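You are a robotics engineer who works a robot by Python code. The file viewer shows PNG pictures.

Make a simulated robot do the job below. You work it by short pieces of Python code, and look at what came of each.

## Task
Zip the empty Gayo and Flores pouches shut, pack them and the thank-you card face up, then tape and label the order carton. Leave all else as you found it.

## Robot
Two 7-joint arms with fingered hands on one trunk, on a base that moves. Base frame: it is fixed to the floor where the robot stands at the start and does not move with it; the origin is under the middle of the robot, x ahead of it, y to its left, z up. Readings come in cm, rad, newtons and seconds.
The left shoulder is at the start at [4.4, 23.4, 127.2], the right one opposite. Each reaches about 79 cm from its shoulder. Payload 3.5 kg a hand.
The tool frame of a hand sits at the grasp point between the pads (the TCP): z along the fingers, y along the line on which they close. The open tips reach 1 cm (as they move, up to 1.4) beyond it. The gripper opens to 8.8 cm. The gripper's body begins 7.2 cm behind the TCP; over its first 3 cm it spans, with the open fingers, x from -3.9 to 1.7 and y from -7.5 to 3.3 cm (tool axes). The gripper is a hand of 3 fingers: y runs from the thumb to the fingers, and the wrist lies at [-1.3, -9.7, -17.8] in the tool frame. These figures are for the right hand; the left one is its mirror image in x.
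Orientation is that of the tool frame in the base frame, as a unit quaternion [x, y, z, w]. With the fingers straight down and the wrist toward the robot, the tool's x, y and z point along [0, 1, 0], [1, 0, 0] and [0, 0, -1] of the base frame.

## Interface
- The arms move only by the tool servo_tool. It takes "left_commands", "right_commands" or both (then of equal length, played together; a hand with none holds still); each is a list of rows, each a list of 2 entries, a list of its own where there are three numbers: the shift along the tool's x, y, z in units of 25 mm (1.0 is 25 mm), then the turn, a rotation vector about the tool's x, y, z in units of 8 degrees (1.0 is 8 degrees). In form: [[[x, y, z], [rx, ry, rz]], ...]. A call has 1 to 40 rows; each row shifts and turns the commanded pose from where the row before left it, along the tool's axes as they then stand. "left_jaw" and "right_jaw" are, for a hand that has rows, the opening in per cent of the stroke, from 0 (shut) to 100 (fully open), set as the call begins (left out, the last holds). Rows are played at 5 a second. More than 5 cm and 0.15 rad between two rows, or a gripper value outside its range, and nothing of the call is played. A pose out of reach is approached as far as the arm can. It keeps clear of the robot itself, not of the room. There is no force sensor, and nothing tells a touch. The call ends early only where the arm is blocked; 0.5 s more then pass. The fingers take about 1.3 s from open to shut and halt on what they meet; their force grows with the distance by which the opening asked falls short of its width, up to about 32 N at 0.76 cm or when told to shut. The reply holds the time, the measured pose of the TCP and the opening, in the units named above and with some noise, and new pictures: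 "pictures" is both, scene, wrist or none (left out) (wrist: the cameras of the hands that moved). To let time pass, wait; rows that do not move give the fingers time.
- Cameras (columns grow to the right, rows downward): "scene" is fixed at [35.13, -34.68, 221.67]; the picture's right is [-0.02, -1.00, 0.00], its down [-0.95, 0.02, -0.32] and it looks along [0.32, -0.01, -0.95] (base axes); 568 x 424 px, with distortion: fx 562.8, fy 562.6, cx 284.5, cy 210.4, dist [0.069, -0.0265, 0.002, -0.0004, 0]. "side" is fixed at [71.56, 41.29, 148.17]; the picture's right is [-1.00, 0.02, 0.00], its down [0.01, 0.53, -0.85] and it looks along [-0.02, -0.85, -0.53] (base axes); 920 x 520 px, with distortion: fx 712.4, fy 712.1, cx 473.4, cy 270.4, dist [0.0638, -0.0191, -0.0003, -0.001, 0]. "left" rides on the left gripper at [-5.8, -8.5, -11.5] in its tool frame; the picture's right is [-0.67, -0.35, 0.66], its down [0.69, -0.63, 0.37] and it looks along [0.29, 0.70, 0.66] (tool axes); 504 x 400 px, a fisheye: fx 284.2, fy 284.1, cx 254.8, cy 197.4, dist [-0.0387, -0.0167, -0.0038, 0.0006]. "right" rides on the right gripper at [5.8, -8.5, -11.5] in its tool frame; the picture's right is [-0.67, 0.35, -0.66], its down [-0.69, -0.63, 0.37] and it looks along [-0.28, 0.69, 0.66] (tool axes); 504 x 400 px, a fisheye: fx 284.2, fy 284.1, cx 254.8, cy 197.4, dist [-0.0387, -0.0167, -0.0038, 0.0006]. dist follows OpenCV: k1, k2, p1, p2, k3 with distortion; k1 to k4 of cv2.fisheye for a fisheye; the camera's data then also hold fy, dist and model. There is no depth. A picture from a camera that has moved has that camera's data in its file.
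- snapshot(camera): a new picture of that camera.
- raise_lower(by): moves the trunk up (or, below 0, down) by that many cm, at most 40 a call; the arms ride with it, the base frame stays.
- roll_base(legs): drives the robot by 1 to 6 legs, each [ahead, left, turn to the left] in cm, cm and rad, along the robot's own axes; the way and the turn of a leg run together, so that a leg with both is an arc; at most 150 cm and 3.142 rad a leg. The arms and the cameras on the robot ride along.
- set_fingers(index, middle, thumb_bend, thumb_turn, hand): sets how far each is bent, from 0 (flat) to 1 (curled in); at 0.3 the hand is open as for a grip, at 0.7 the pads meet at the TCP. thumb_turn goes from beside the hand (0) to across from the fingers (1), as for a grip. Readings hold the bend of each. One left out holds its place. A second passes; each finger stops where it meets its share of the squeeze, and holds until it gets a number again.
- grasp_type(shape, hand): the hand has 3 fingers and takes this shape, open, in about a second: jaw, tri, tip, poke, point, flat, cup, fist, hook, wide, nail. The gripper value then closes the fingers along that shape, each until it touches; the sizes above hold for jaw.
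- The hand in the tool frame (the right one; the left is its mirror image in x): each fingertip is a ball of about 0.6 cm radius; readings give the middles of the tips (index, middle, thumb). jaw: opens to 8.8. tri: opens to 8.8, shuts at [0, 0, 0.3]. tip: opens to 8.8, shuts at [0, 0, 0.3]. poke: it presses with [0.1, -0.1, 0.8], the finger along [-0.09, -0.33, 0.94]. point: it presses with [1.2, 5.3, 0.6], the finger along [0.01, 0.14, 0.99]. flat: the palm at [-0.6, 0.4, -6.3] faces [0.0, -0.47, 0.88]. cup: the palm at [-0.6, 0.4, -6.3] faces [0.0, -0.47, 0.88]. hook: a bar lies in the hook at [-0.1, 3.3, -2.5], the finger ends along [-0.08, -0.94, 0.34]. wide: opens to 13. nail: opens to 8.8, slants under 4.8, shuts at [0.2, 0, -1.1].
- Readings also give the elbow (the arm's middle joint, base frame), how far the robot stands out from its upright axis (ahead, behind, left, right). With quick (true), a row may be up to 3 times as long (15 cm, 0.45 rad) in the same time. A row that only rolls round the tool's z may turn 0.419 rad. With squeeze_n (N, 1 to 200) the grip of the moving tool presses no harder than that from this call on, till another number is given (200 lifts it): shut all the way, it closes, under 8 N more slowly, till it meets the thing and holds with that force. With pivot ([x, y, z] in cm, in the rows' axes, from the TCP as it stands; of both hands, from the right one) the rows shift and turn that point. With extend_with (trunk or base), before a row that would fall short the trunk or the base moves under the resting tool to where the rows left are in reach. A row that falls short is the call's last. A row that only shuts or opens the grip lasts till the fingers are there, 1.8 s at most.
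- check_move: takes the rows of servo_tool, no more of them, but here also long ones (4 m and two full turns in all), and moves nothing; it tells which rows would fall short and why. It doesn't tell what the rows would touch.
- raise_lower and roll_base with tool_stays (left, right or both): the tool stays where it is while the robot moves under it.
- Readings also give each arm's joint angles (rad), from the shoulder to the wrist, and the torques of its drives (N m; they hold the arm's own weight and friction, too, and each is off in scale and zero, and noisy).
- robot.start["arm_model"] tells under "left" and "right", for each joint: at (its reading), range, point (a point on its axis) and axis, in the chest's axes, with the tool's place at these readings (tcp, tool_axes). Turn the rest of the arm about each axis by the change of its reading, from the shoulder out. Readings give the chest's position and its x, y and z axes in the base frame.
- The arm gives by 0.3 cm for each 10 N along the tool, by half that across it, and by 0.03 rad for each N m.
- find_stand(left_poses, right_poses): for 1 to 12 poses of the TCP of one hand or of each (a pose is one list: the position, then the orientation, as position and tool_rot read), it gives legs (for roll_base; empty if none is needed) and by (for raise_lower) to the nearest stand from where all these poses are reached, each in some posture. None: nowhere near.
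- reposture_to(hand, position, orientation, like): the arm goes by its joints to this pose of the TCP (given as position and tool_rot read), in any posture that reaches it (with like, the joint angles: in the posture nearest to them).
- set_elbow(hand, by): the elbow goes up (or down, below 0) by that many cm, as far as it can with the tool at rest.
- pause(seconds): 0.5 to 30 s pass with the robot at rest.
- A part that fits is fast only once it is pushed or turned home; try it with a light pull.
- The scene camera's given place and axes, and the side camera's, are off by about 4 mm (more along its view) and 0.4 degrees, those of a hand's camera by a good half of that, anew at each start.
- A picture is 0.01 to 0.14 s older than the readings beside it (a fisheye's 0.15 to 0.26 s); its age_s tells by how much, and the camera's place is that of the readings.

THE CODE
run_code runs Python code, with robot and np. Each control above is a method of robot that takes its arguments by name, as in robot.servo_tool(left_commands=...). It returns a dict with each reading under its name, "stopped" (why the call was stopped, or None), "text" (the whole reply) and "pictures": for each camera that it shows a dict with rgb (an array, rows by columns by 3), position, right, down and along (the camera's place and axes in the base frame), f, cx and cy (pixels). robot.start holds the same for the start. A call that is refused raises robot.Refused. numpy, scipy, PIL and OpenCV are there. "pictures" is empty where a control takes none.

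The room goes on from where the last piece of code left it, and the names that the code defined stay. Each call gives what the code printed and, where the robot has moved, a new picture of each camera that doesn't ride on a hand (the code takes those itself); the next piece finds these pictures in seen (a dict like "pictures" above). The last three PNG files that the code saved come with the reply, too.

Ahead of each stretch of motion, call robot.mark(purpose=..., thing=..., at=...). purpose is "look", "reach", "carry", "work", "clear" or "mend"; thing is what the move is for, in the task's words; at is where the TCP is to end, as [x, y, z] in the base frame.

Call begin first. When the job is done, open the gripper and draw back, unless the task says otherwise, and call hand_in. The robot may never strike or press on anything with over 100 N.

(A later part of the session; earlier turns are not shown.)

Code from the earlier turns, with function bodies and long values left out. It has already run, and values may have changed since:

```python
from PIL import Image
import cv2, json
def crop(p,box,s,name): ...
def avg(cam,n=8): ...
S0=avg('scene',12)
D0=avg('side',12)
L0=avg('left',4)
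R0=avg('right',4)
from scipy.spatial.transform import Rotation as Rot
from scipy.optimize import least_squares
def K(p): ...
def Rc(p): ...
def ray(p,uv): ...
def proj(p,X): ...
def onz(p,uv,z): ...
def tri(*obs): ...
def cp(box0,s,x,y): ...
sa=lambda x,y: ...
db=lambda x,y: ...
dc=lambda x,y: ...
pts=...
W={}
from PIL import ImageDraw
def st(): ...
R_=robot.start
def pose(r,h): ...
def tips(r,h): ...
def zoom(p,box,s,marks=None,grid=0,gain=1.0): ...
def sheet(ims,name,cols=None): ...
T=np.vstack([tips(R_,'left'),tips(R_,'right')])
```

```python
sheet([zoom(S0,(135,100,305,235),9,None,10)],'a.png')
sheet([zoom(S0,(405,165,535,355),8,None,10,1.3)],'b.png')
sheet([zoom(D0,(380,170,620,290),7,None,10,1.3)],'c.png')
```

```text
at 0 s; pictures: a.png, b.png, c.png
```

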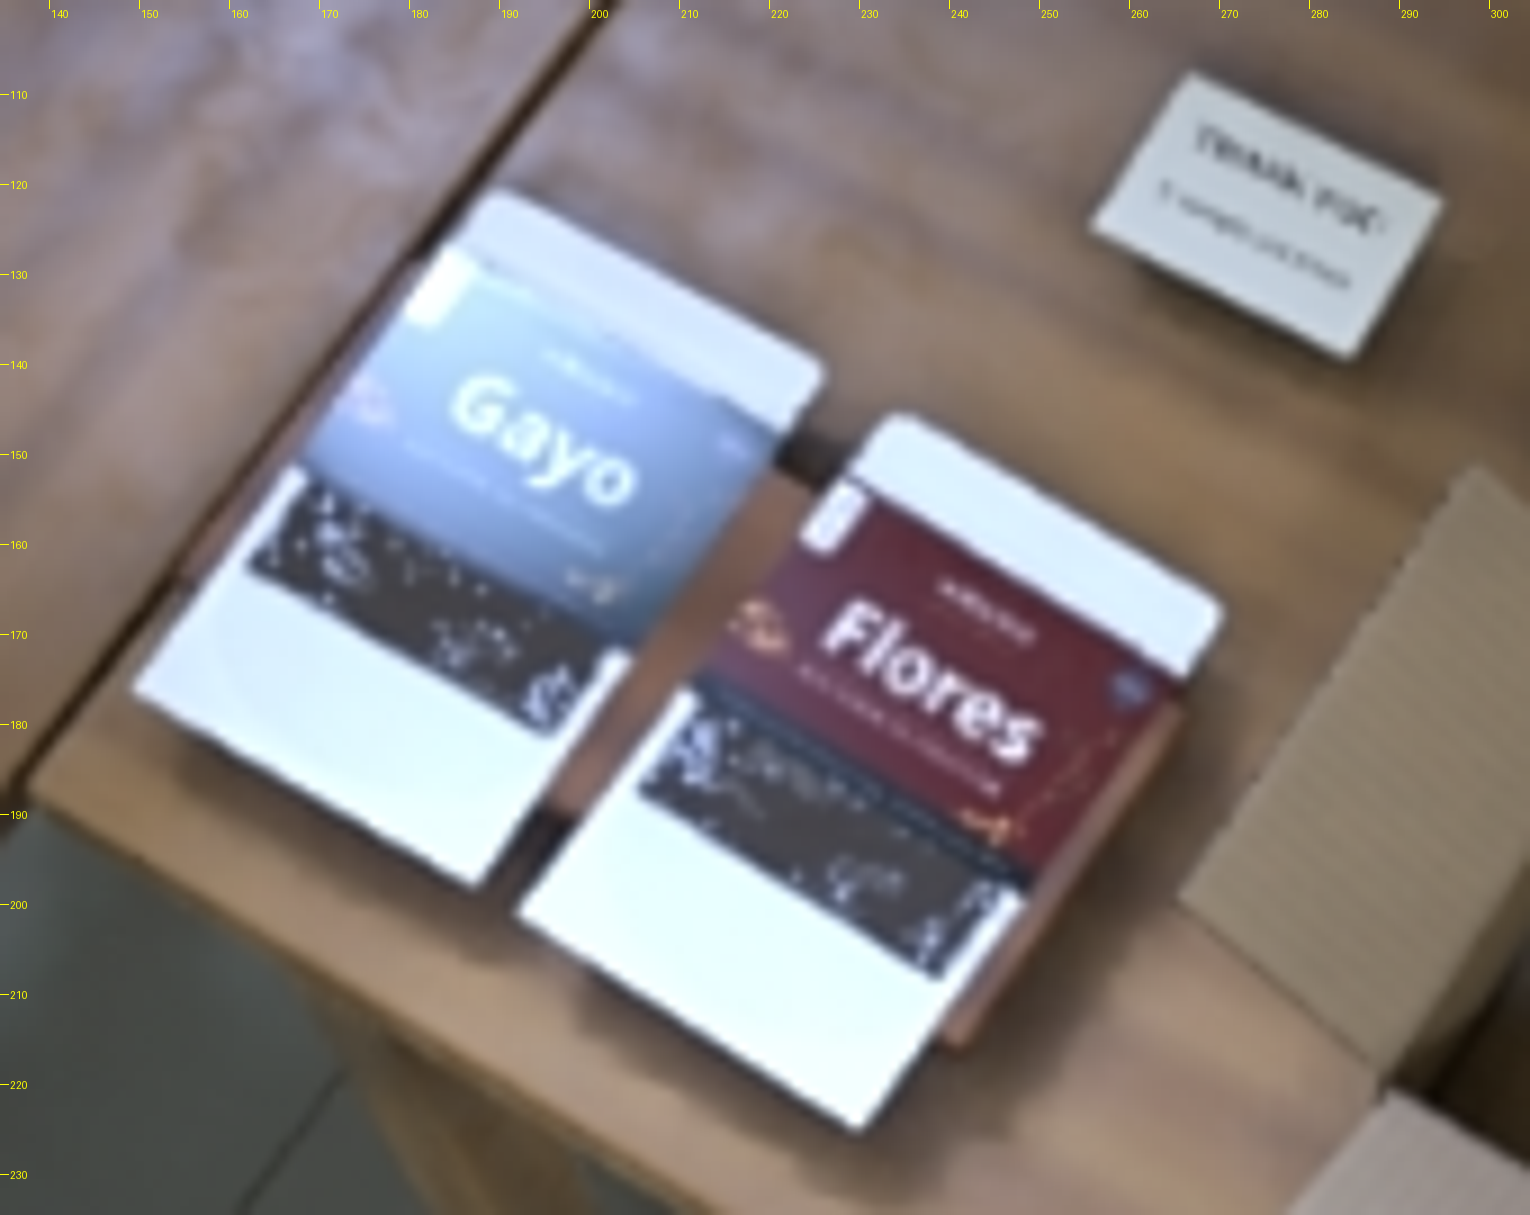

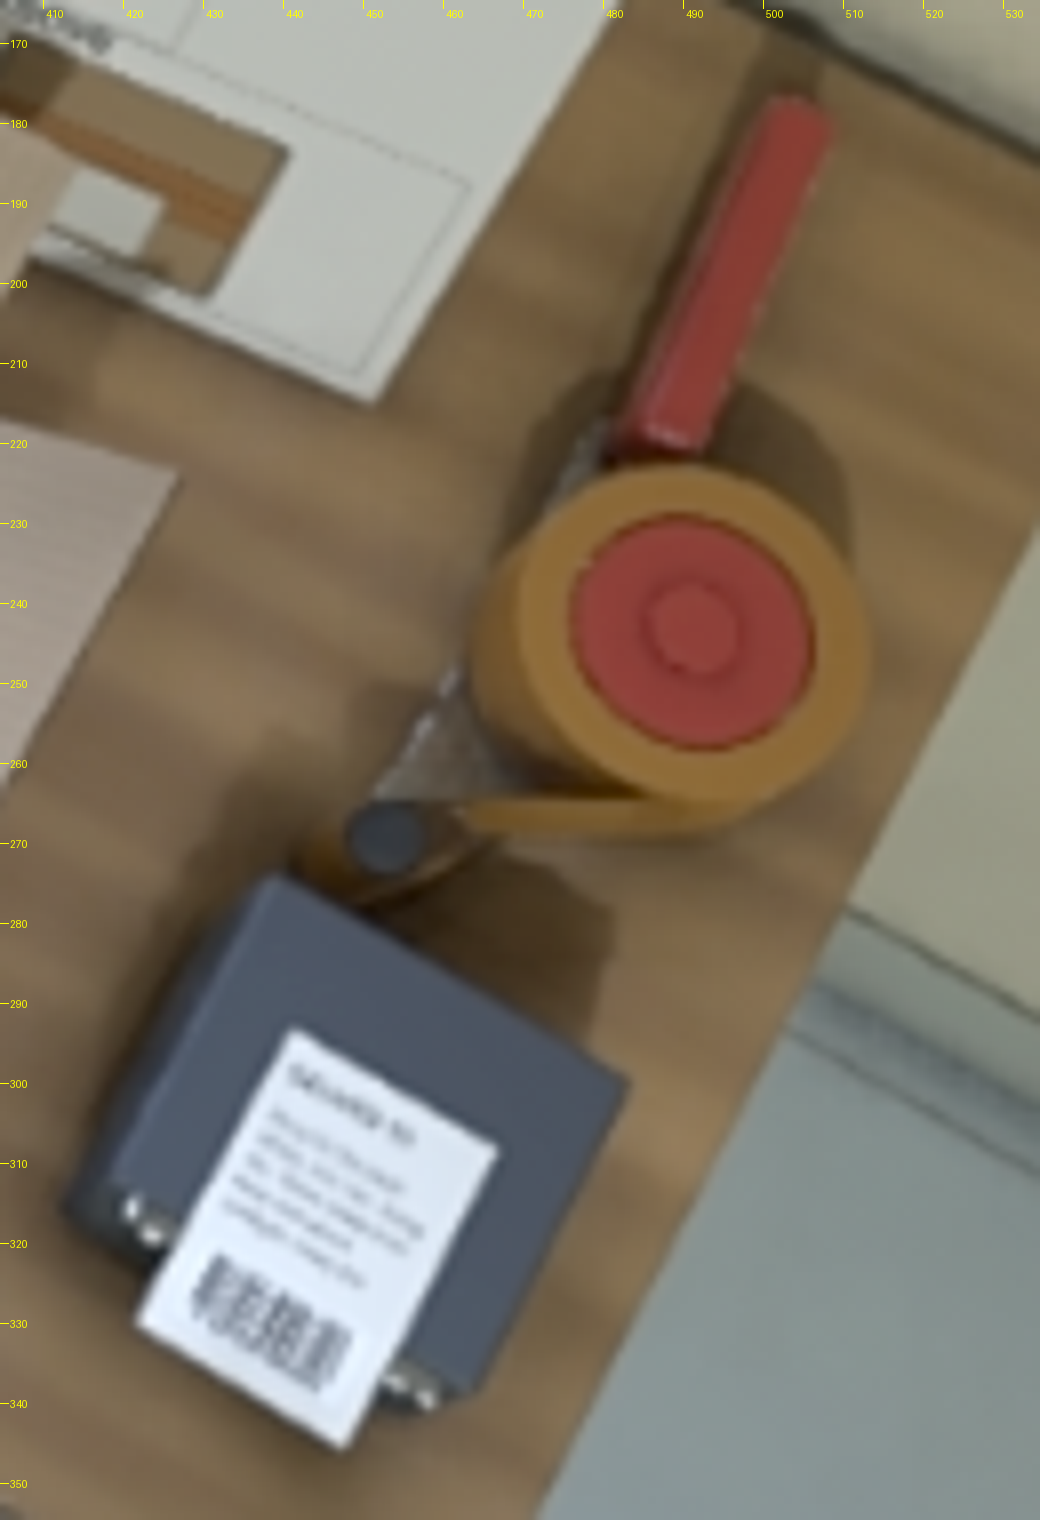

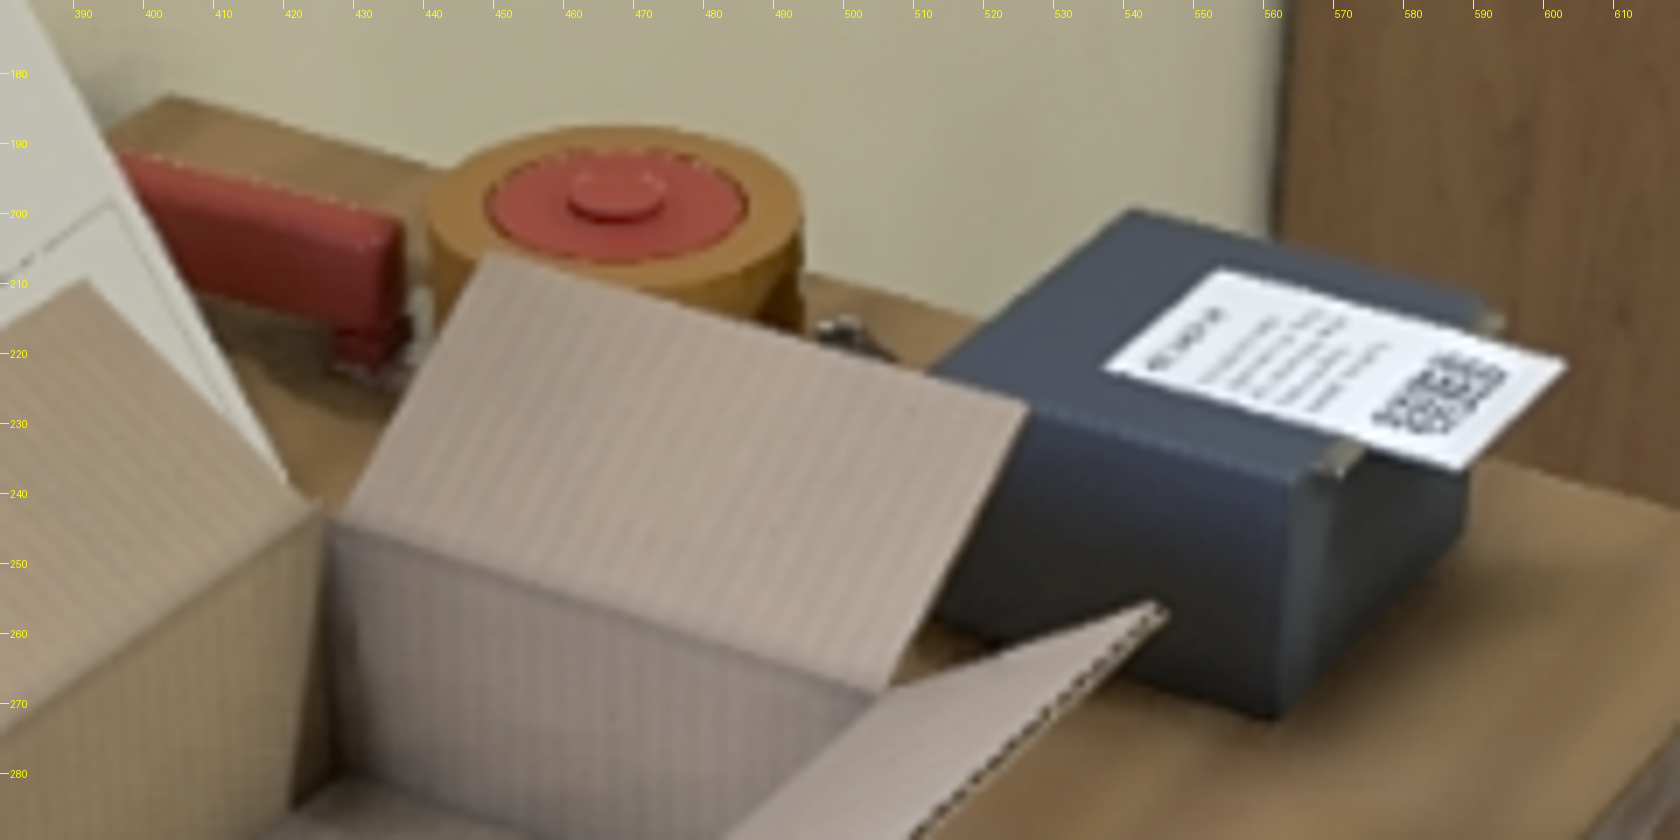

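```python
sb=lambda x,y:cp((135,100),9,x,y); sc=lambda x,y:cp((405,165),8,x,y); dd=lambda x,y:cp((380,170),7,x,y); lc=lambda x,y:cp((250,0),6,x,y)
S0['cam']='scene';D0['cam']='side';L0['cam']='left';R0['cam']='right'
OBS=[]  # (pic,uv,name,sigma)
def ob(p,uv,n,s=0.6): OBS.append((p,np.array(uv,float),n,s))
for k,(a,b) in pts.items():
    if k.startswith('card') or k.startswith('fl ') or k.startswith('label') or k=='ga TR' or k=='roll': continue
    ob(S0,a,k,0.8); ob(D0,b,k,0.8)
for k,a,b,c in [('card TL',(1190,70),(263,258),(397,266)),('card TR',(1446,201),(471,103),(553,190)),('card BR',(1351,363),(596,158),(579,250)),('card BL',(1089,227),(396,319),(415,331)),
   ('fl BR',(860,1134),(1268,436),(712,661)),('fl BL',(514,912),(1004,706),(414,770)),('fl win BR',(939,981),(1131,386),(673,569)),('fl win BL',(636,792),(891,612),(424,661))]:
    ob(S0,sb(*a),k,.5); ob(D0,dc(*b),k,.5); ob(L0,lc(*c),k,.5)
for k,a,c in [('ga BR',(478,890),(382,777)),('ga BL',(130,689),(124,887)),('ga win BR',(549,740),(355,690)),('ga win BL',(245,570),(141,787)),('table FL',(24,790),(127,1008))]:
    ob(S0,sb(*a),k,.5); ob(L0,lc(*c),k,.6)
for k,c in [('flapL F',(702,268)),('flapL B',(622,77)),('box rim BL',(806,92)),('box rim FL',(922,302)),('flapF L',(953,317))]: ob(L0,lc(*c),k,.8)
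for k,a,b in [('label FL',(134,1324),(1462,471)),('label FR',(346,1451),(1569,364)),('label BR',(499,1151),(1219,268)),('label BL',(293,1027),(1101,367)),('roll',(694,628),(617,188))]:
    ob(S0,sc(*a),k,.5); ob(D0,dd(*b),k,.5)
ob(S0,sa(1266,524),'table BR',1.0); ob(D0,dd(172,93),'table BR',.7)
ob(D0,db(835,915),'box foot FL',1.2); ob(L0,lc(992,455),'box foot FL',1.2)
FIX={'Lmid':T[1],'Lth':T[2],'Ridx':T[3],'Rmid':T[4],'Lidx':T[0]}
de=lambda x,y:cp((680,210),7,x,y)
ob(D0,de(266,928),'Lmid',1.5); ob(D0,de(1143,848),'Lth',1.0); ob(D0,de(126,428),'Ridx',1.0); ob(D0,de(92,398),'Rmid',1.2)
ob(S0,cp((80,290),8,237,607),'Lth',1.0); ob(S0,cp((80,290),8,292,165),'Lidx',1.5)
CAMS=['scene','side','left','right']; CORR={c:np.zeros(6) for c in CAMS}
def cor(p,c=None):
    c=CORR[p['cam']] if c is None else c
    R=Rc(p); q=dict(p); R2=R@Rot.from_rotvec(c[3:]).as_matrix()
    q['position']=np.array(p['position'])+R@c[:3]; q['right'],q['down'],q['along']=R2.T; return q
LM={}
def bundle(verbose=True):
    names=sorted({o[2] for o in OBS if o[2] not in FIX})
    for n in names:
        if n not in LM: LM[n]=tri(*[(cor(o[0]),o[1]) for o in OBS if o[2]==n])[0]
    x0=np.r_[np.concatenate([CORR[c] for c in CAMS]),np.concatenate([LM[n] for n in names])]
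    sig={'scene':[.4,.4,.7,.007,.007,.007],'side':[.4,.4,.7,.007,.007,.007],'left':[.22,.22,.35,.004,.004,.004],'right':[.22,.22,.35,.004,.004,.004]}
    pics={id(o[0]):o[0] for o in OBS}
    grp={i:[o for o in OBS if id(o[0])==i] for i in pics}
    def f(x,ret=False):
        C={c:x[6*i:6*i+6] for i,c in enumerate(CAMS)}; L=dict(zip(names,x[24:].reshape(-1,3))); L.update(FIX)
        r=[C[c]/sig[c] for c in CAMS]; out=[]
        for i,p in pics.items():
            q=cor(p,C[p['cam']]); g=grp[i]
            e=proj(q,[L[o[2]] for o in g]).reshape(-1,2)-[o[1] for o in g]
            r.append((e/np.array([o[3] for o in g])[:,None]).ravel()); out+= [(p['cam'],o[2],ee) for o,ee in zip(g,e)]
        return out if ret else np.concatenate(r)
    s=least_squares(f,x0,loss='soft_l1',f_scale=2)
    for i,c in enumerate(CAMS): CORR[c]=s.x[6*i:6*i+6]
    LM.update(dict(zip(names,s.x[24:].reshape(-1,3))))
    if verbose:
        for c in CAMS: print(c,CORR[c][:3],np.degrees(CORR[c][3:]))
        print([(a,b,e.round(1)) for a,b,e in f(s.x,True) if np.linalg.norm(e)>1.0])
bundle()
d=LM['table FR']-LM['table FL']; TH=np.arctan2(d[1],d[0])+np.pi/2; print(TH,np.degrees(TH),np.linalg.norm(d))
O=LM['table FL'].copy(); O[2]=0
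RT=np.array([[np.sin(TH),np.cos(TH),0],[-np.cos(TH),np.sin(TH),0],[0,0,1]])  # columns u,v,z
toT=lambda X:(np.array(X,float)-O)@RT
toB=lambda U:np.array(U,float)@RT.T+O
for k in LM: print(k,LM[k],toT(LM[k]))
print('robot',toT([0,0,0]))
```

```text
scene [0.09 0.26 0.01] [-0.54  0.25  0.22]
side [ 0.1   0.03 -0.41] [-0.   -0.12 -0.13]
left [ 0.17  0.06 -0.43] [-0.02  0.15  0.05]
right [ 0.  0. -0.] [-0.  0.  0.]
[('side', 'Rmid', array([1. , 0.2]))]
-0.5803758776168415 -33.2530883186462 94.87220285314605
box foot FL [ 76.5  -37.02  80.26] [40.35 11.05 80.26]
box rim BL [ 89.92 -46.06  88.18] [40.56 27.22 88.18]
box rim BR [ 77.53 -64.8   88.1 ] [63.02 27.14 88.1 ]
box rim FL [ 76.57 -37.16  88.  ] [40.43 11.18 88.  ]
box rim FR [ 64.34 -56.18  87.94] [63.05 11.38 87.94]
card BL [106.18 -29.07  81.84] [17.43 31.51 81.84]
card BR [101.7  -37.03  81.76] [26.54 32.12 81.76]
card TL [111.53 -32.19  81.81] [17.11 37.69 81.81]
card TR [106.9  -40.08  81.85] [26.24 38.15 81.85]
fl BL [ 84.12 -12.27  82.75] [15.48  3.84 82.75]
fl BR [ 77.28 -22.32  82.67] [27.63  3.64 82.67]
fl win BL [ 87.82 -15.7   82.73] [16.32  8.83 82.73]
fl win BR [ 81.74 -24.53  82.69] [27.03  8.58 82.69]
flapB L [ 95.47 -50.01  92.59] [40.82 34.03 92.59]
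flapB R [ 83.59 -68.44  92.53] [62.74 34.2  92.53]
flapF L [ 70.65 -33.77  92.57] [40.84  4.38 92.57]
flapF R [ 58.76 -51.91  92.68] [62.53  4.38 92.68]
flapL B [ 93.57 -40.28  91.98] [33.71 27.11 91.98]
flapL F [ 80.84 -31.83  92.23] [33.63 11.83 92.23]
flapR B [ 73.59 -70.12  92.3 ] [69.63 26.76 92.3 ]
flapR F [ 60.77 -61.84  92.37] [69.73 11.5  92.37]
ga BL [91.36 -0.87 82.84] [ 1.97  3.65 82.84]
ga BR [ 84.81 -11.22  82.92] [14.22  3.85 82.92]
ga win BL [95.02 -4.1  82.95] [ 2.67  8.49 82.95]
ga win BR [ 89.46 -13.12  82.88] [13.26  8.78 82.88]
label BL [ 57.77 -73.09  87.42] [80.79 15.16 87.42]
label BR [ 54.04 -78.68  87.43] [87.5  15.11 87.43]
label FL [ 49.23 -67.46  87.38] [80.76  4.94 87.38]
label FR [ 45.56 -73.16  87.35] [87.54  4.99 87.35]
roll [ 70.19 -87.33  85.76] [85.88 33.36 85.76]
sign BL [ 98.88 -42.93  80.13] [33.02 33.01 80.13]
sign TL [112.11 -49.81 106.16] [ 31.52  47.84 106.16]
sign TR [ 92.79 -86.96 106.09] [ 73.18  52.05 106.09]
table BR [  84.54 -107.31   79.61] [94.73 56.32 79.61]
table FL [89.39  2.78 79.93] [ 0.    0.   79.93]
table FR [ 37.37 -76.56  79.61] [94.87 -0.   79.61]
robot [ 51.34 -73.23   0.  ]
at 0 s; pictures: none, as the robot has not moved
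```

```python
def rect(p,o,ex,ey,w,h,s,gain=1.0):
    q=cor(p); xs=(np.arange(int(w*s))+.5)/s; ys=(np.arange(int(h*s))+.5)/s
    X=o+xs[None,:,None]*ex+ys[:,None,None]*ey
    uv=proj(q,X.reshape(-1,3)).reshape(len(ys),len(xs),2).astype(np.float32)
    a=cv2.remap(p['rgb'],uv[...,0],uv[...,1],cv2.INTER_CUBIC)
    if gain!=1.0: a=(255*(a/255.)**(1/gain)).astype(np.uint8)
    return Image.fromarray(a)
def top(p,u0,u1,v0,v1,z,s=20,g=5,gain=1.0,lines=False):
    im=rect(p,toB([u0,v1,z]),RT[:,0],-RT[:,1],u1-u0,v1-v0,s,gain); d=ImageDraw.Draw(im)
    for u in np.arange(np.ceil(u0/g)*g,u1,g):
        x=(u-u0)*s; d.line([(x,0),(x,8)],fill='yellow'); d.text((x+2,8),'%g'%u,fill='yellow')
        for v in np.arange(np.ceil(v0/g)*g,v1,g):
            y=(v1-v)*s; d.line([(x-2,y),(x+2,y)],fill='cyan'); d.line([(x,y-2),(x,y+2)],fill='cyan')
    for v in np.arange(np.ceil(v0/g)*g,v1,g):
        y=(v1-v)*s; d.line([(0,y),(8,y)],fill='yellow'); d.text((10,y-5),'%g'%v,fill='yellow')
    return im
ex=LM['sign TR']-LM['sign TL']; w=np.linalg.norm(ex); ex/=w; ey=LM['sign BL']-LM['sign TL']; h=np.linalg.norm(ey); ey/=h
sheet([rect(D0,LM['sign TL'],ex,ey,w,h,30,1.2),rect(S0,LM['sign TL'],ex,ey,w,h,30,1.2)],'a.png',1)
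sheet([top(S0,-2,32,0,42,82.75,22),top(D0,-2,32,0,42,82.75,22)],'b.png')
sheet([top(S0,72,98,0,58,z,20,gain=1.4) for z in (80.2,85.3)],'c.png')
```

```text
at 0 s; pictures: a.png, b.png, c.png
```

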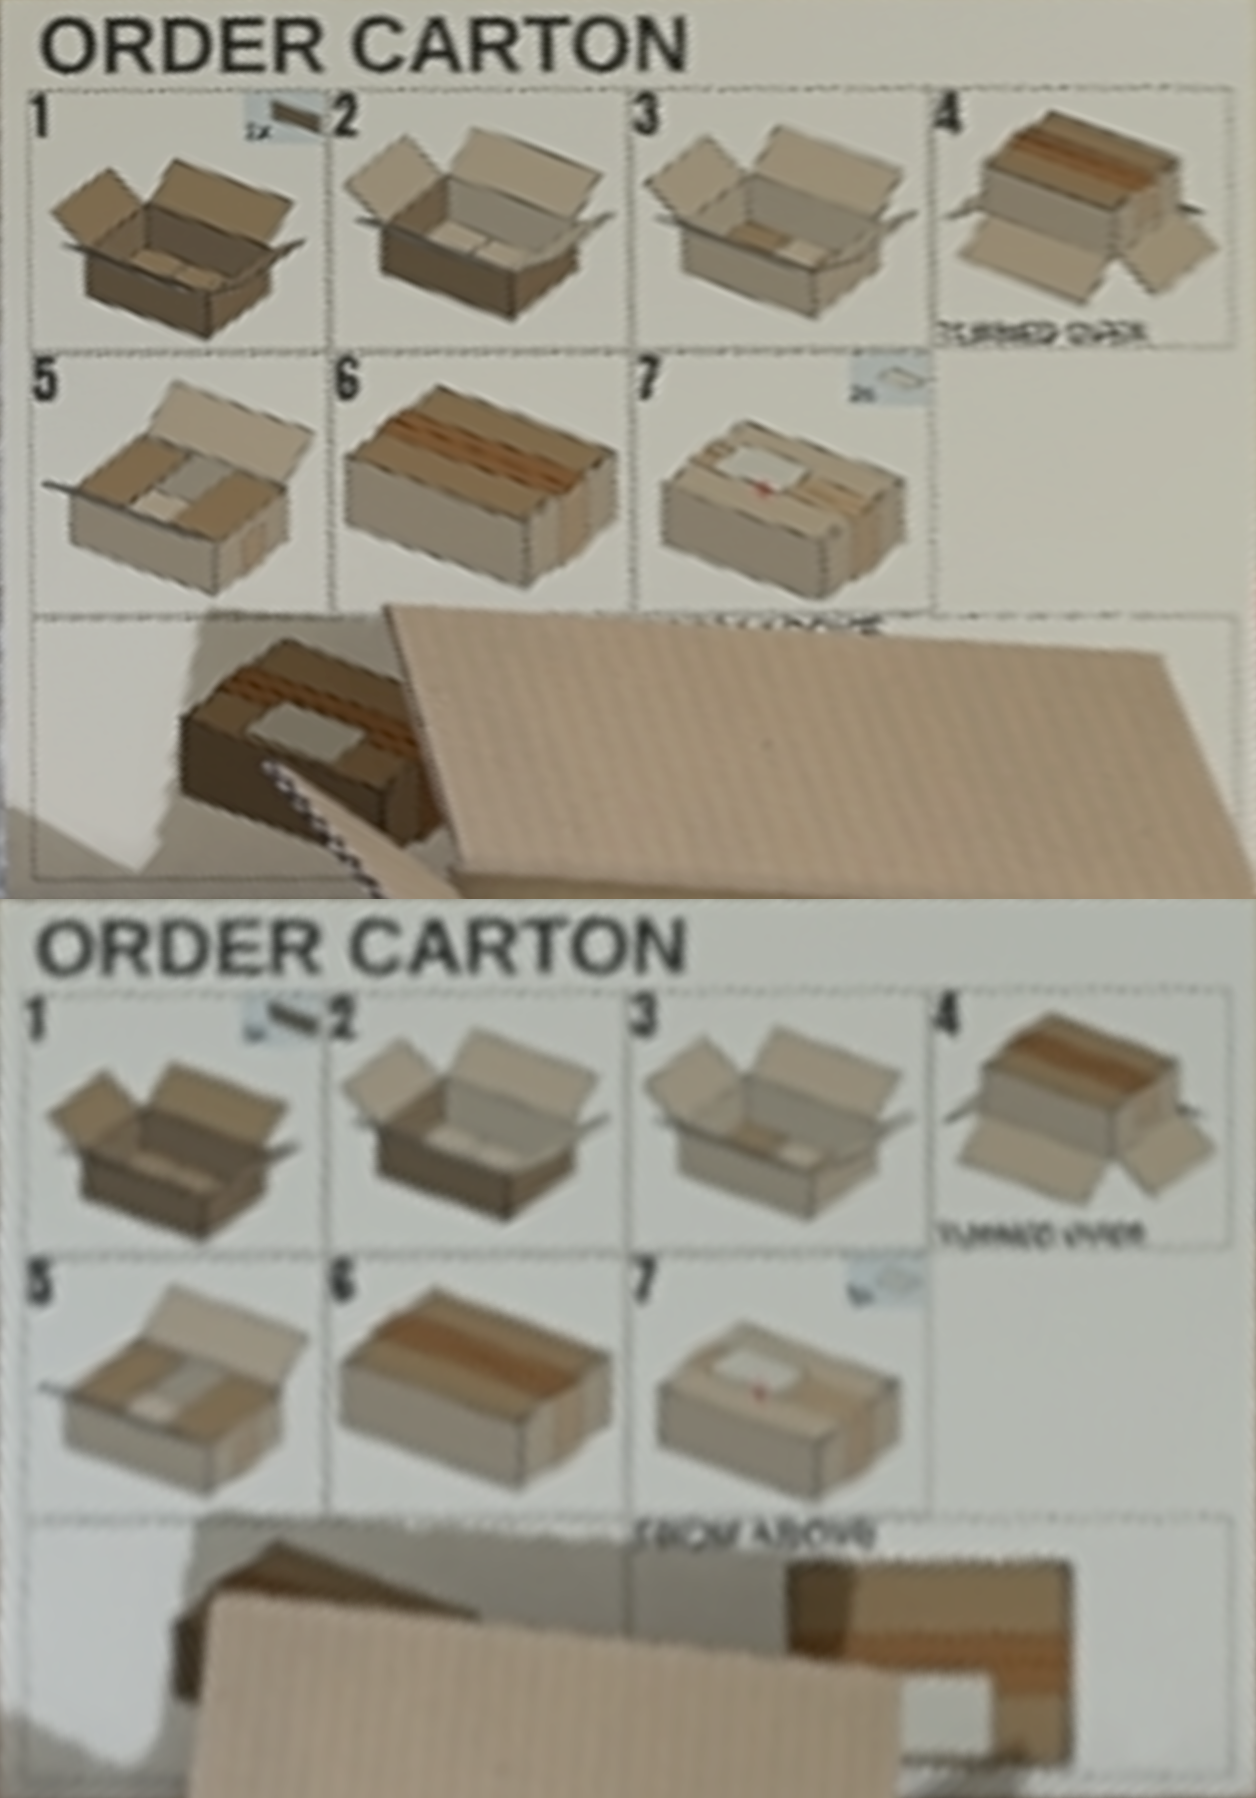

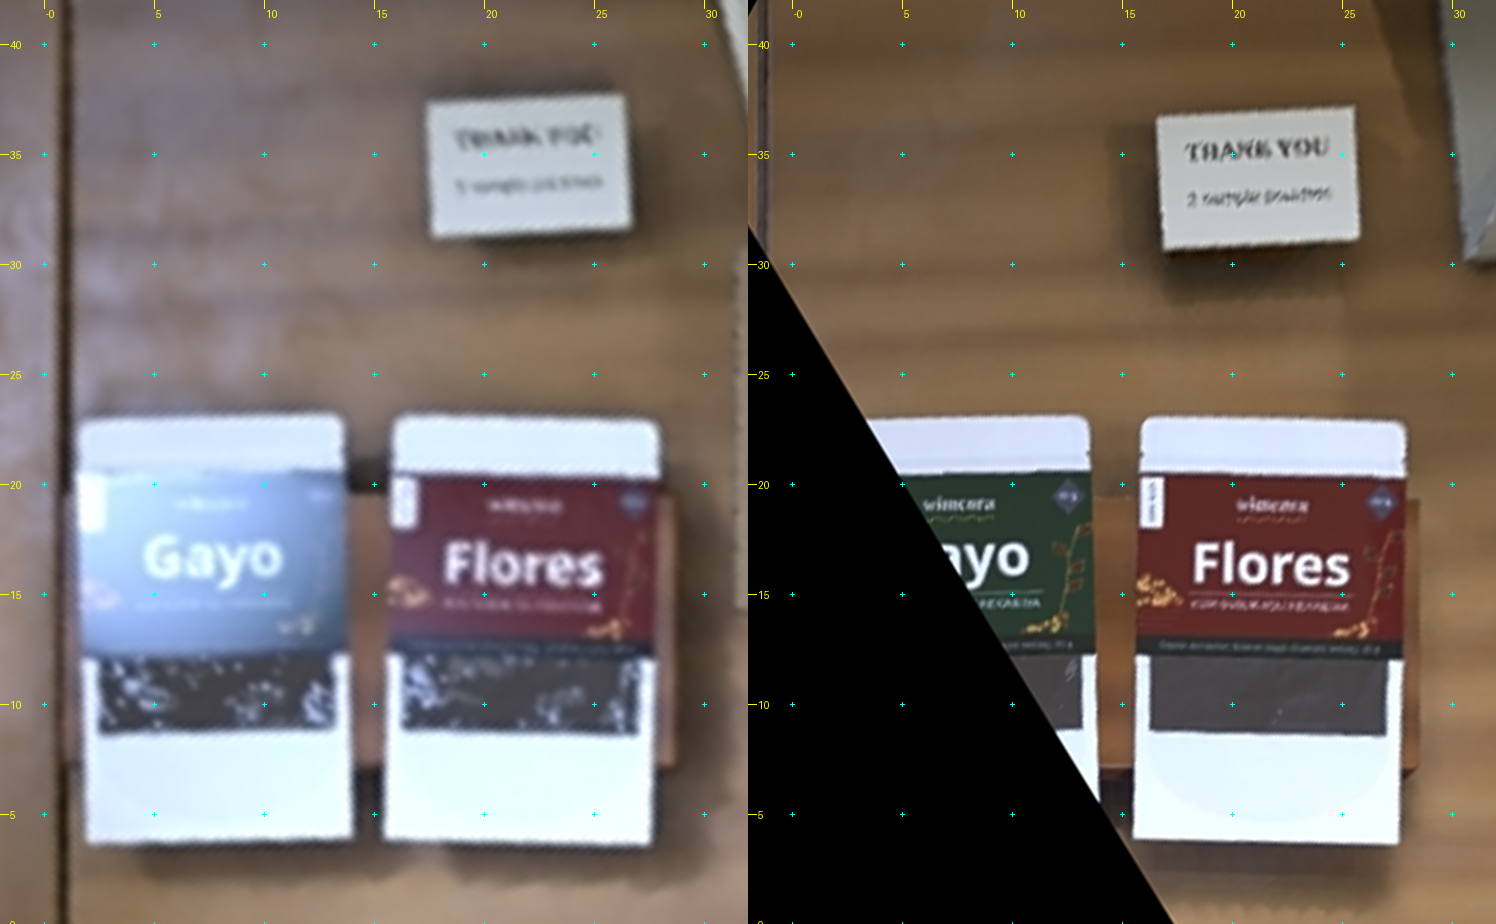

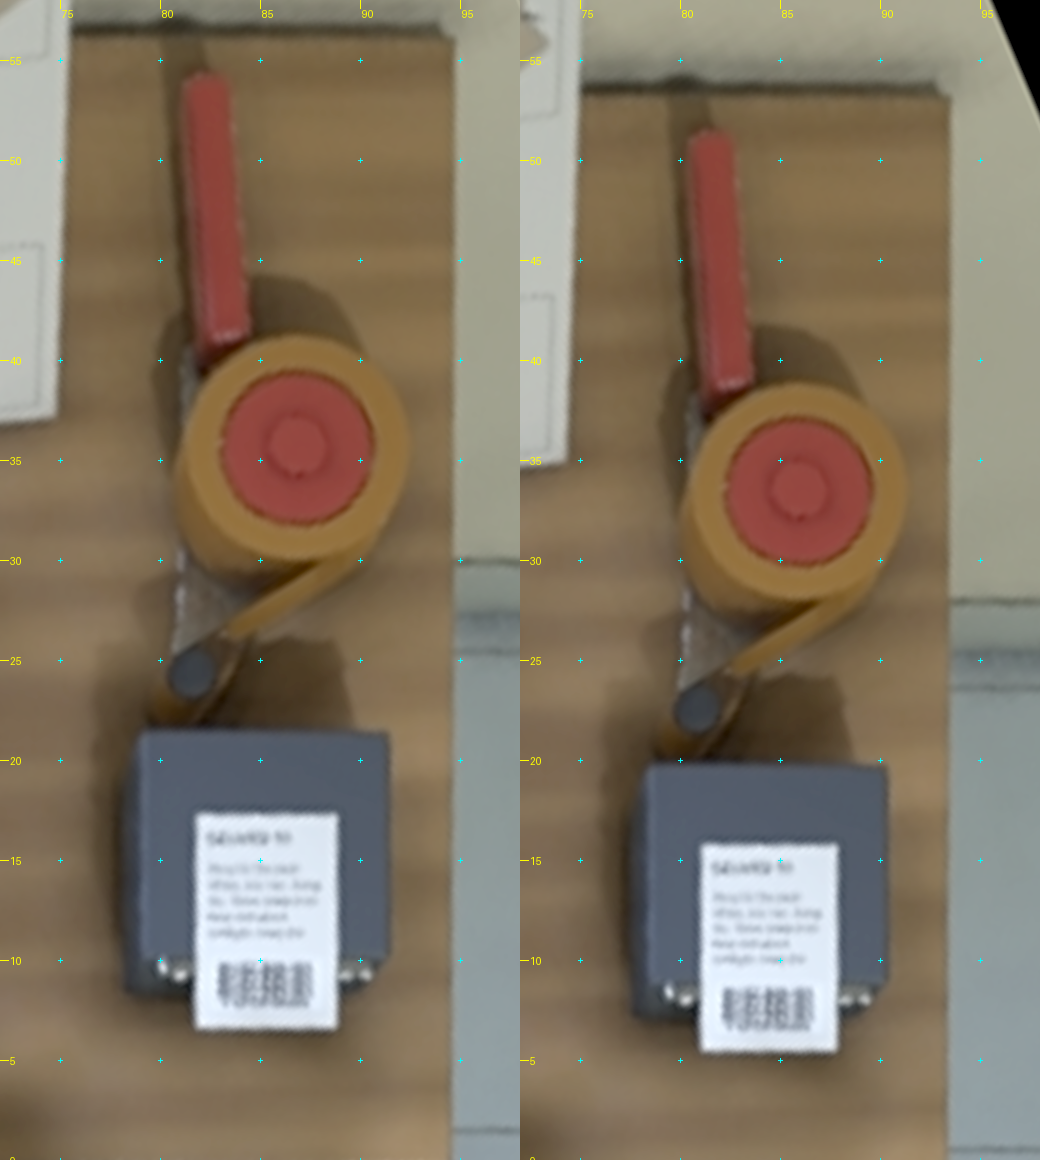

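```python
def stretch(im,lo,hi):
    a=np.array(im).astype(float); return Image.fromarray(np.clip((a-lo)/(hi-lo)*255,0,255).astype(np.uint8))
z=zoom(D0,(135,385,335,520),8,None,10)
sheet([stretch(z,150,255)],'a.png')
sheet([zoom(R0,(195,0,295,50),12,None,10,1.2),zoom(D0,(470,195,530,235),15,proj(cor(D0),toB([[80.8,22.6,85.3],[83.5,24.5,85.3]])),10,1.5)],'b.png',1)
p,R=pose(R_,'left'); Dc=cor(D0)
for n,uv,x in [('MCP',(600,375),1.5),('PIP',(290,670),1.2),('DIP',(245,862),1.0),('tip',(266,928),1.0),('thMCP',(1100,500),0),('thIP',(1135,750),0),('thtip',(1143,848),0),('back1',(830,92),0),('back0',(600,210),0),('palm',(960,410),1.5)]:
    d=R.T@ray(Dc,de(*uv)); o=R.T@(Dc['position']-p); print(n,o+d*(x-o[0])/d[0])
print(toT(Dc['position']),toT(cor(S0)['position']))
import inspect
print([m for m in dir(robot) if not m.startswith('_')])
```

```text
MCP [ 1.5   3.08 -7.18]
PIP [ 1.2   5.44 -3.35]
DIP [ 1.    5.38 -0.64]
tip [1.   4.99 0.28]
thMCP [ 0.   -3.33 -4.61]
thIP [ 0.   -4.58 -1.3 ]
thtip [ 0.   -5.03  0.05]
back1 [ 0.    0.73 -9.62]
back0 [ 0.    2.76 -8.27]
palm [ 1.5  -0.68 -6.7 ]
[-22.68 -36.3  148.36] [ 61.29 -24.99 221.58]
['Refused', 'start']
at 0 s; pictures: a.png, b.png
```

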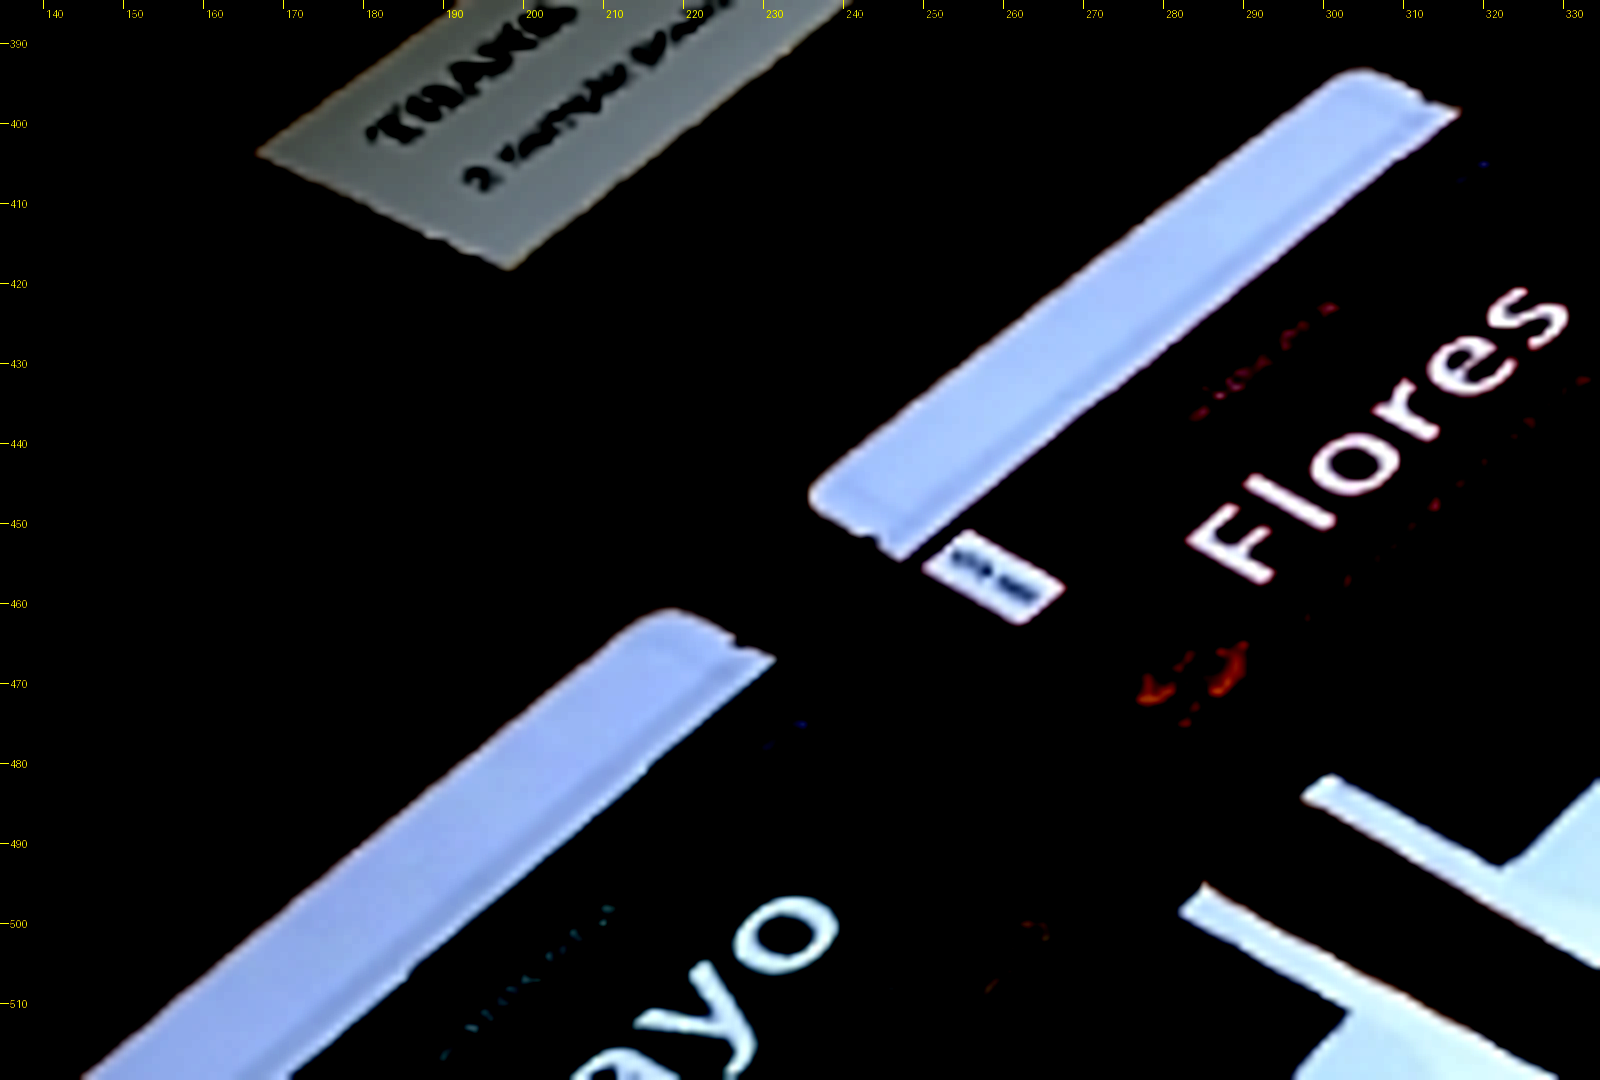

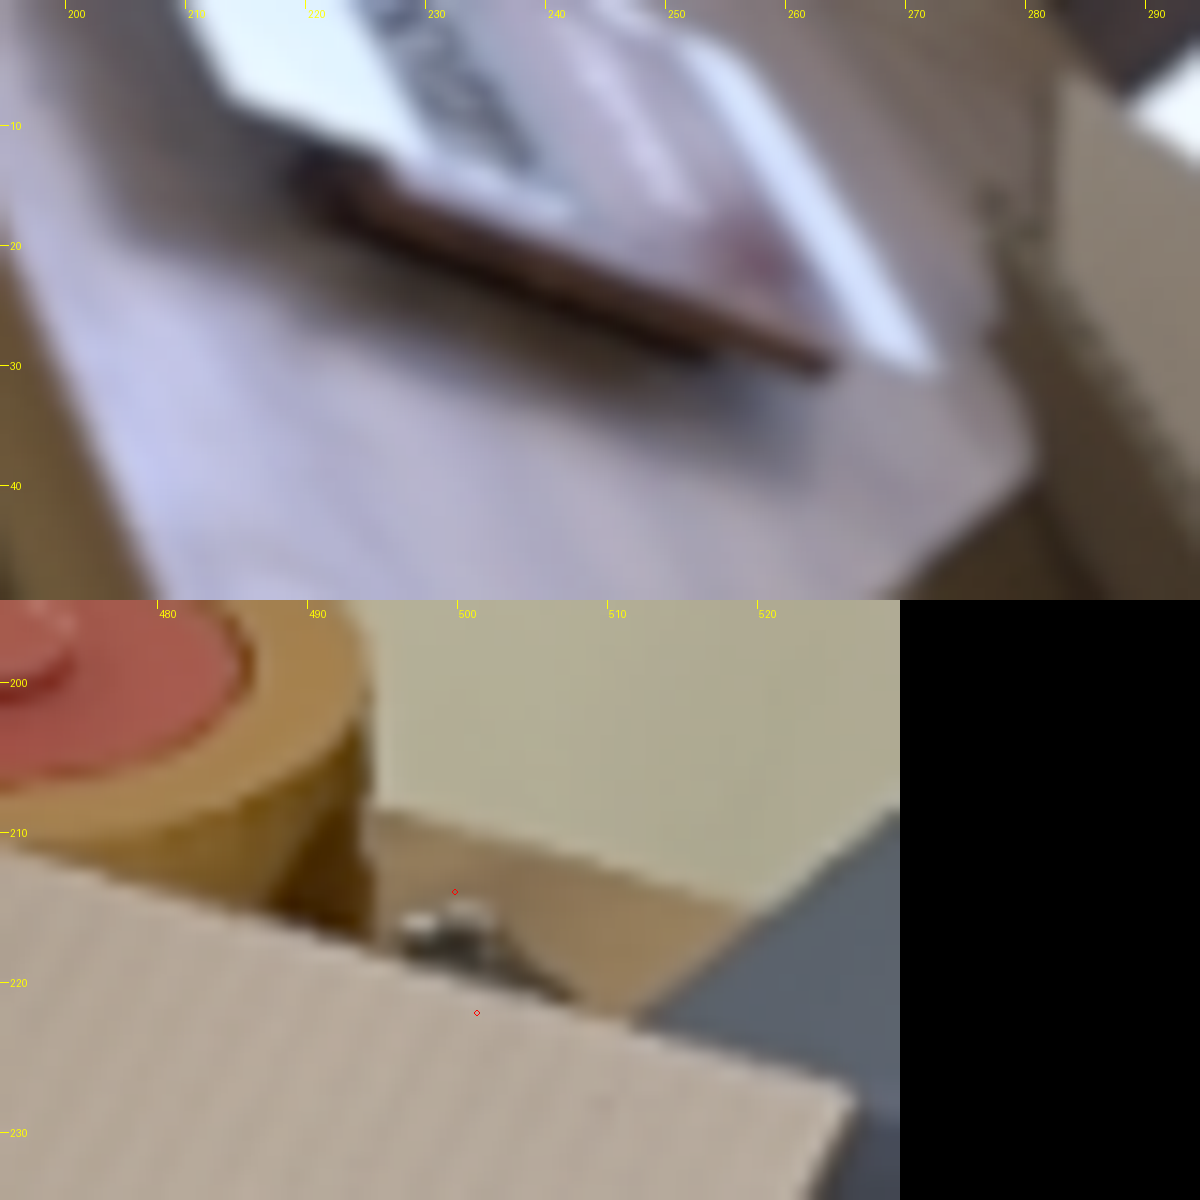

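```python
AM=robot.start['arm_model']
def rotm(a,t):
    a=np.asarray(a,float); a=a/np.linalg.norm(a); Kx=np.array([[0,-a[2],a[1]],[a[2],0,-a[0]],[-a[1],a[0],0]]); return np.eye(3)+np.sin(t)*Kx+(1-np.cos(t))*Kx@Kx
def orth(R):
    u,s,v=np.linalg.svd(R); return u@v
def fk(h,q,chest):
    m=AM[h]; R=chest[1].copy(); t=chest[0].copy(); P=[];A=[]
    for i in range(7):
        p=np.array(m['point'][i]); a=np.array(m['axis'][i]); P.append(R@p+t); A.append(R@a)
        Ri=rotm(a,q[i]-m['at'][i]); t=t+R@(p-Ri@p); R=R@Ri
    return R@np.array(m['tcp'])+t,R@orth(np.array(m['tool_axes']).T),np.array(P),np.array(A)
def chest_of(r): return np.array(r['chest position'],float),orth(np.array(r['chest axes']).T)
def ik(h,p,R,chest,q0,it=60,w0=0.0,qref=None):
    q=np.array(q0,float); rg=np.array(AM[h]['range'])
    for k in range(it):
        pp,RR,P,A=fk(h,q,chest); e=np.r_[(p-pp)/20,Rot.from_matrix(R@RR.T).as_rotvec()]
        J=np.vstack([np.cross(A,pp-P).T/20,A.T]); Ji=J.T@np.linalg.inv(J@J.T+1e-3*np.eye(6))
        dq=Ji@e
        if w0 and k<it-8:
            x=(q-rg.mean(1))/(np.diff(rg).ravel()/2); g=-x**5
            if qref is not None: g=g+0.2*(qref-q)
            dq+=w0*(np.eye(7)-Ji@J)@g
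        n=np.abs(dq).max()
        if n>.3: dq*=.3/n
        q=np.clip(q+dq,rg[:,0]+.03,rg[:,1]-.03)
        if n<1e-4: break
    pp,RR,P,A=fk(h,q,chest)
    return q,np.linalg.norm(p-pp)+20*Rot.from_matrix(R@RR.T).magnitude(),P
ch=chest_of(R_)
for h in('left','right'):
    a=fk(h,R_[h+'_joint angles'],ch); print(a[0],a[2][[1,3,5]], np.linalg.norm(a[2][1]-a[2][3]),np.linalg.norm(a[2][3]-a[2][5]), (a[2][5]-a[0])@a[1],a[3][6]@a[1])
# tool orientation in table frame: yaw = heading of the hand (0:+v, +90: -u), pitch = z below horizontal, roll about z
def ori(yaw,pitch,roll=0):
    R0=np.array([[-1,0,0],[0,0,1],[0,1,0]],float)  # columns x=-u,y=up,z=+v
    return RT@rotm([0,0,1],np.radians(yaw))@rotm([1,0,0],-np.radians(pitch))@R0@rotm([0,0,1],np.radians(roll))
print(ori(33.25,90))
def P7(U,R): return list(toB(U))+list(Rot.from_matrix(R).as_quat())
Lp=[P7([8,5,82.8],ori(0,10)),P7([21.5,5,82.8],ori(0,10)),P7([22,35,82],ori(0,90)),P7([50,19,92],ori(-90,55)),P7([43,19,84],ori(-90,75))]
Rp=[P7([82,45,83],ori(90,90)),P7([84,6,87.4],ori(0,10))]
for a,b in [(Lp,None),(None,Rp),(Lp,Rp)]:
    kw={}
    if a: kw['left_poses']=a
    if b: kw['right_poses']=b
    print(robot.find_stand(**kw)['text'])
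Lc=cor(L0)
for uv in [(420,390),(440,365),(470,342),(500,330)]:
    print([onz(Lc,uv,z) for z in (15,25,35)])
```

```text
[ 46.4   -3.28 114.58] [[  4.34  23.43 127.11]
 [ 34.43  26.36 128.34]
 [ 36.72  -1.99 132.36]] 30.25380961793915 28.730438558917946 [  1.27  -9.68 -17.78] [ 0.  -0.6 -0.8]
[ 32.04 -46.79  93.56] [[  1.41 -23.99 125.5 ]
 [  4.12 -53.19 132.95]
 [ 22.34 -48.05 111.34]] 30.25150743589308 28.731719305156943 [ -1.27  -9.69 -17.78] [-0.   0.6  0.8]
[[ 0.  1.  0.]
 [ 1. -0. -0.]
 [ 0.  0. -1.]]
legs: [[52.5, -22.5, 0.0]]
by: -20.0
legs: [[37.5, -37.5, 0.0]]
by: -20.0
legs: [[45.0, -37.5, 0.0], [0.0, 0.0, -0.262]]
by: -20.0
[array([18.94, 17.95, 15.  ]), array([20.64, 15.48, 25.  ]), array([22.34, 13.01, 35.  ])]
[array([23.43,  6.72, 15.  ]), array([24.72,  5.26, 25.  ]), array([26.02,  3.81, 35.  ])]
[array([22.88, -7.21, 15.  ]), array([24.22, -7.41, 25.  ]), array([25.56, -7.61, 35.  ])]
[array([ 16.74, -19.36,  15.  ]), array([ 18.64, -18.47,  25.  ]), array([ 20.53, -17.58,  35.  ])]
at 0 s; pictures: scene, side
```

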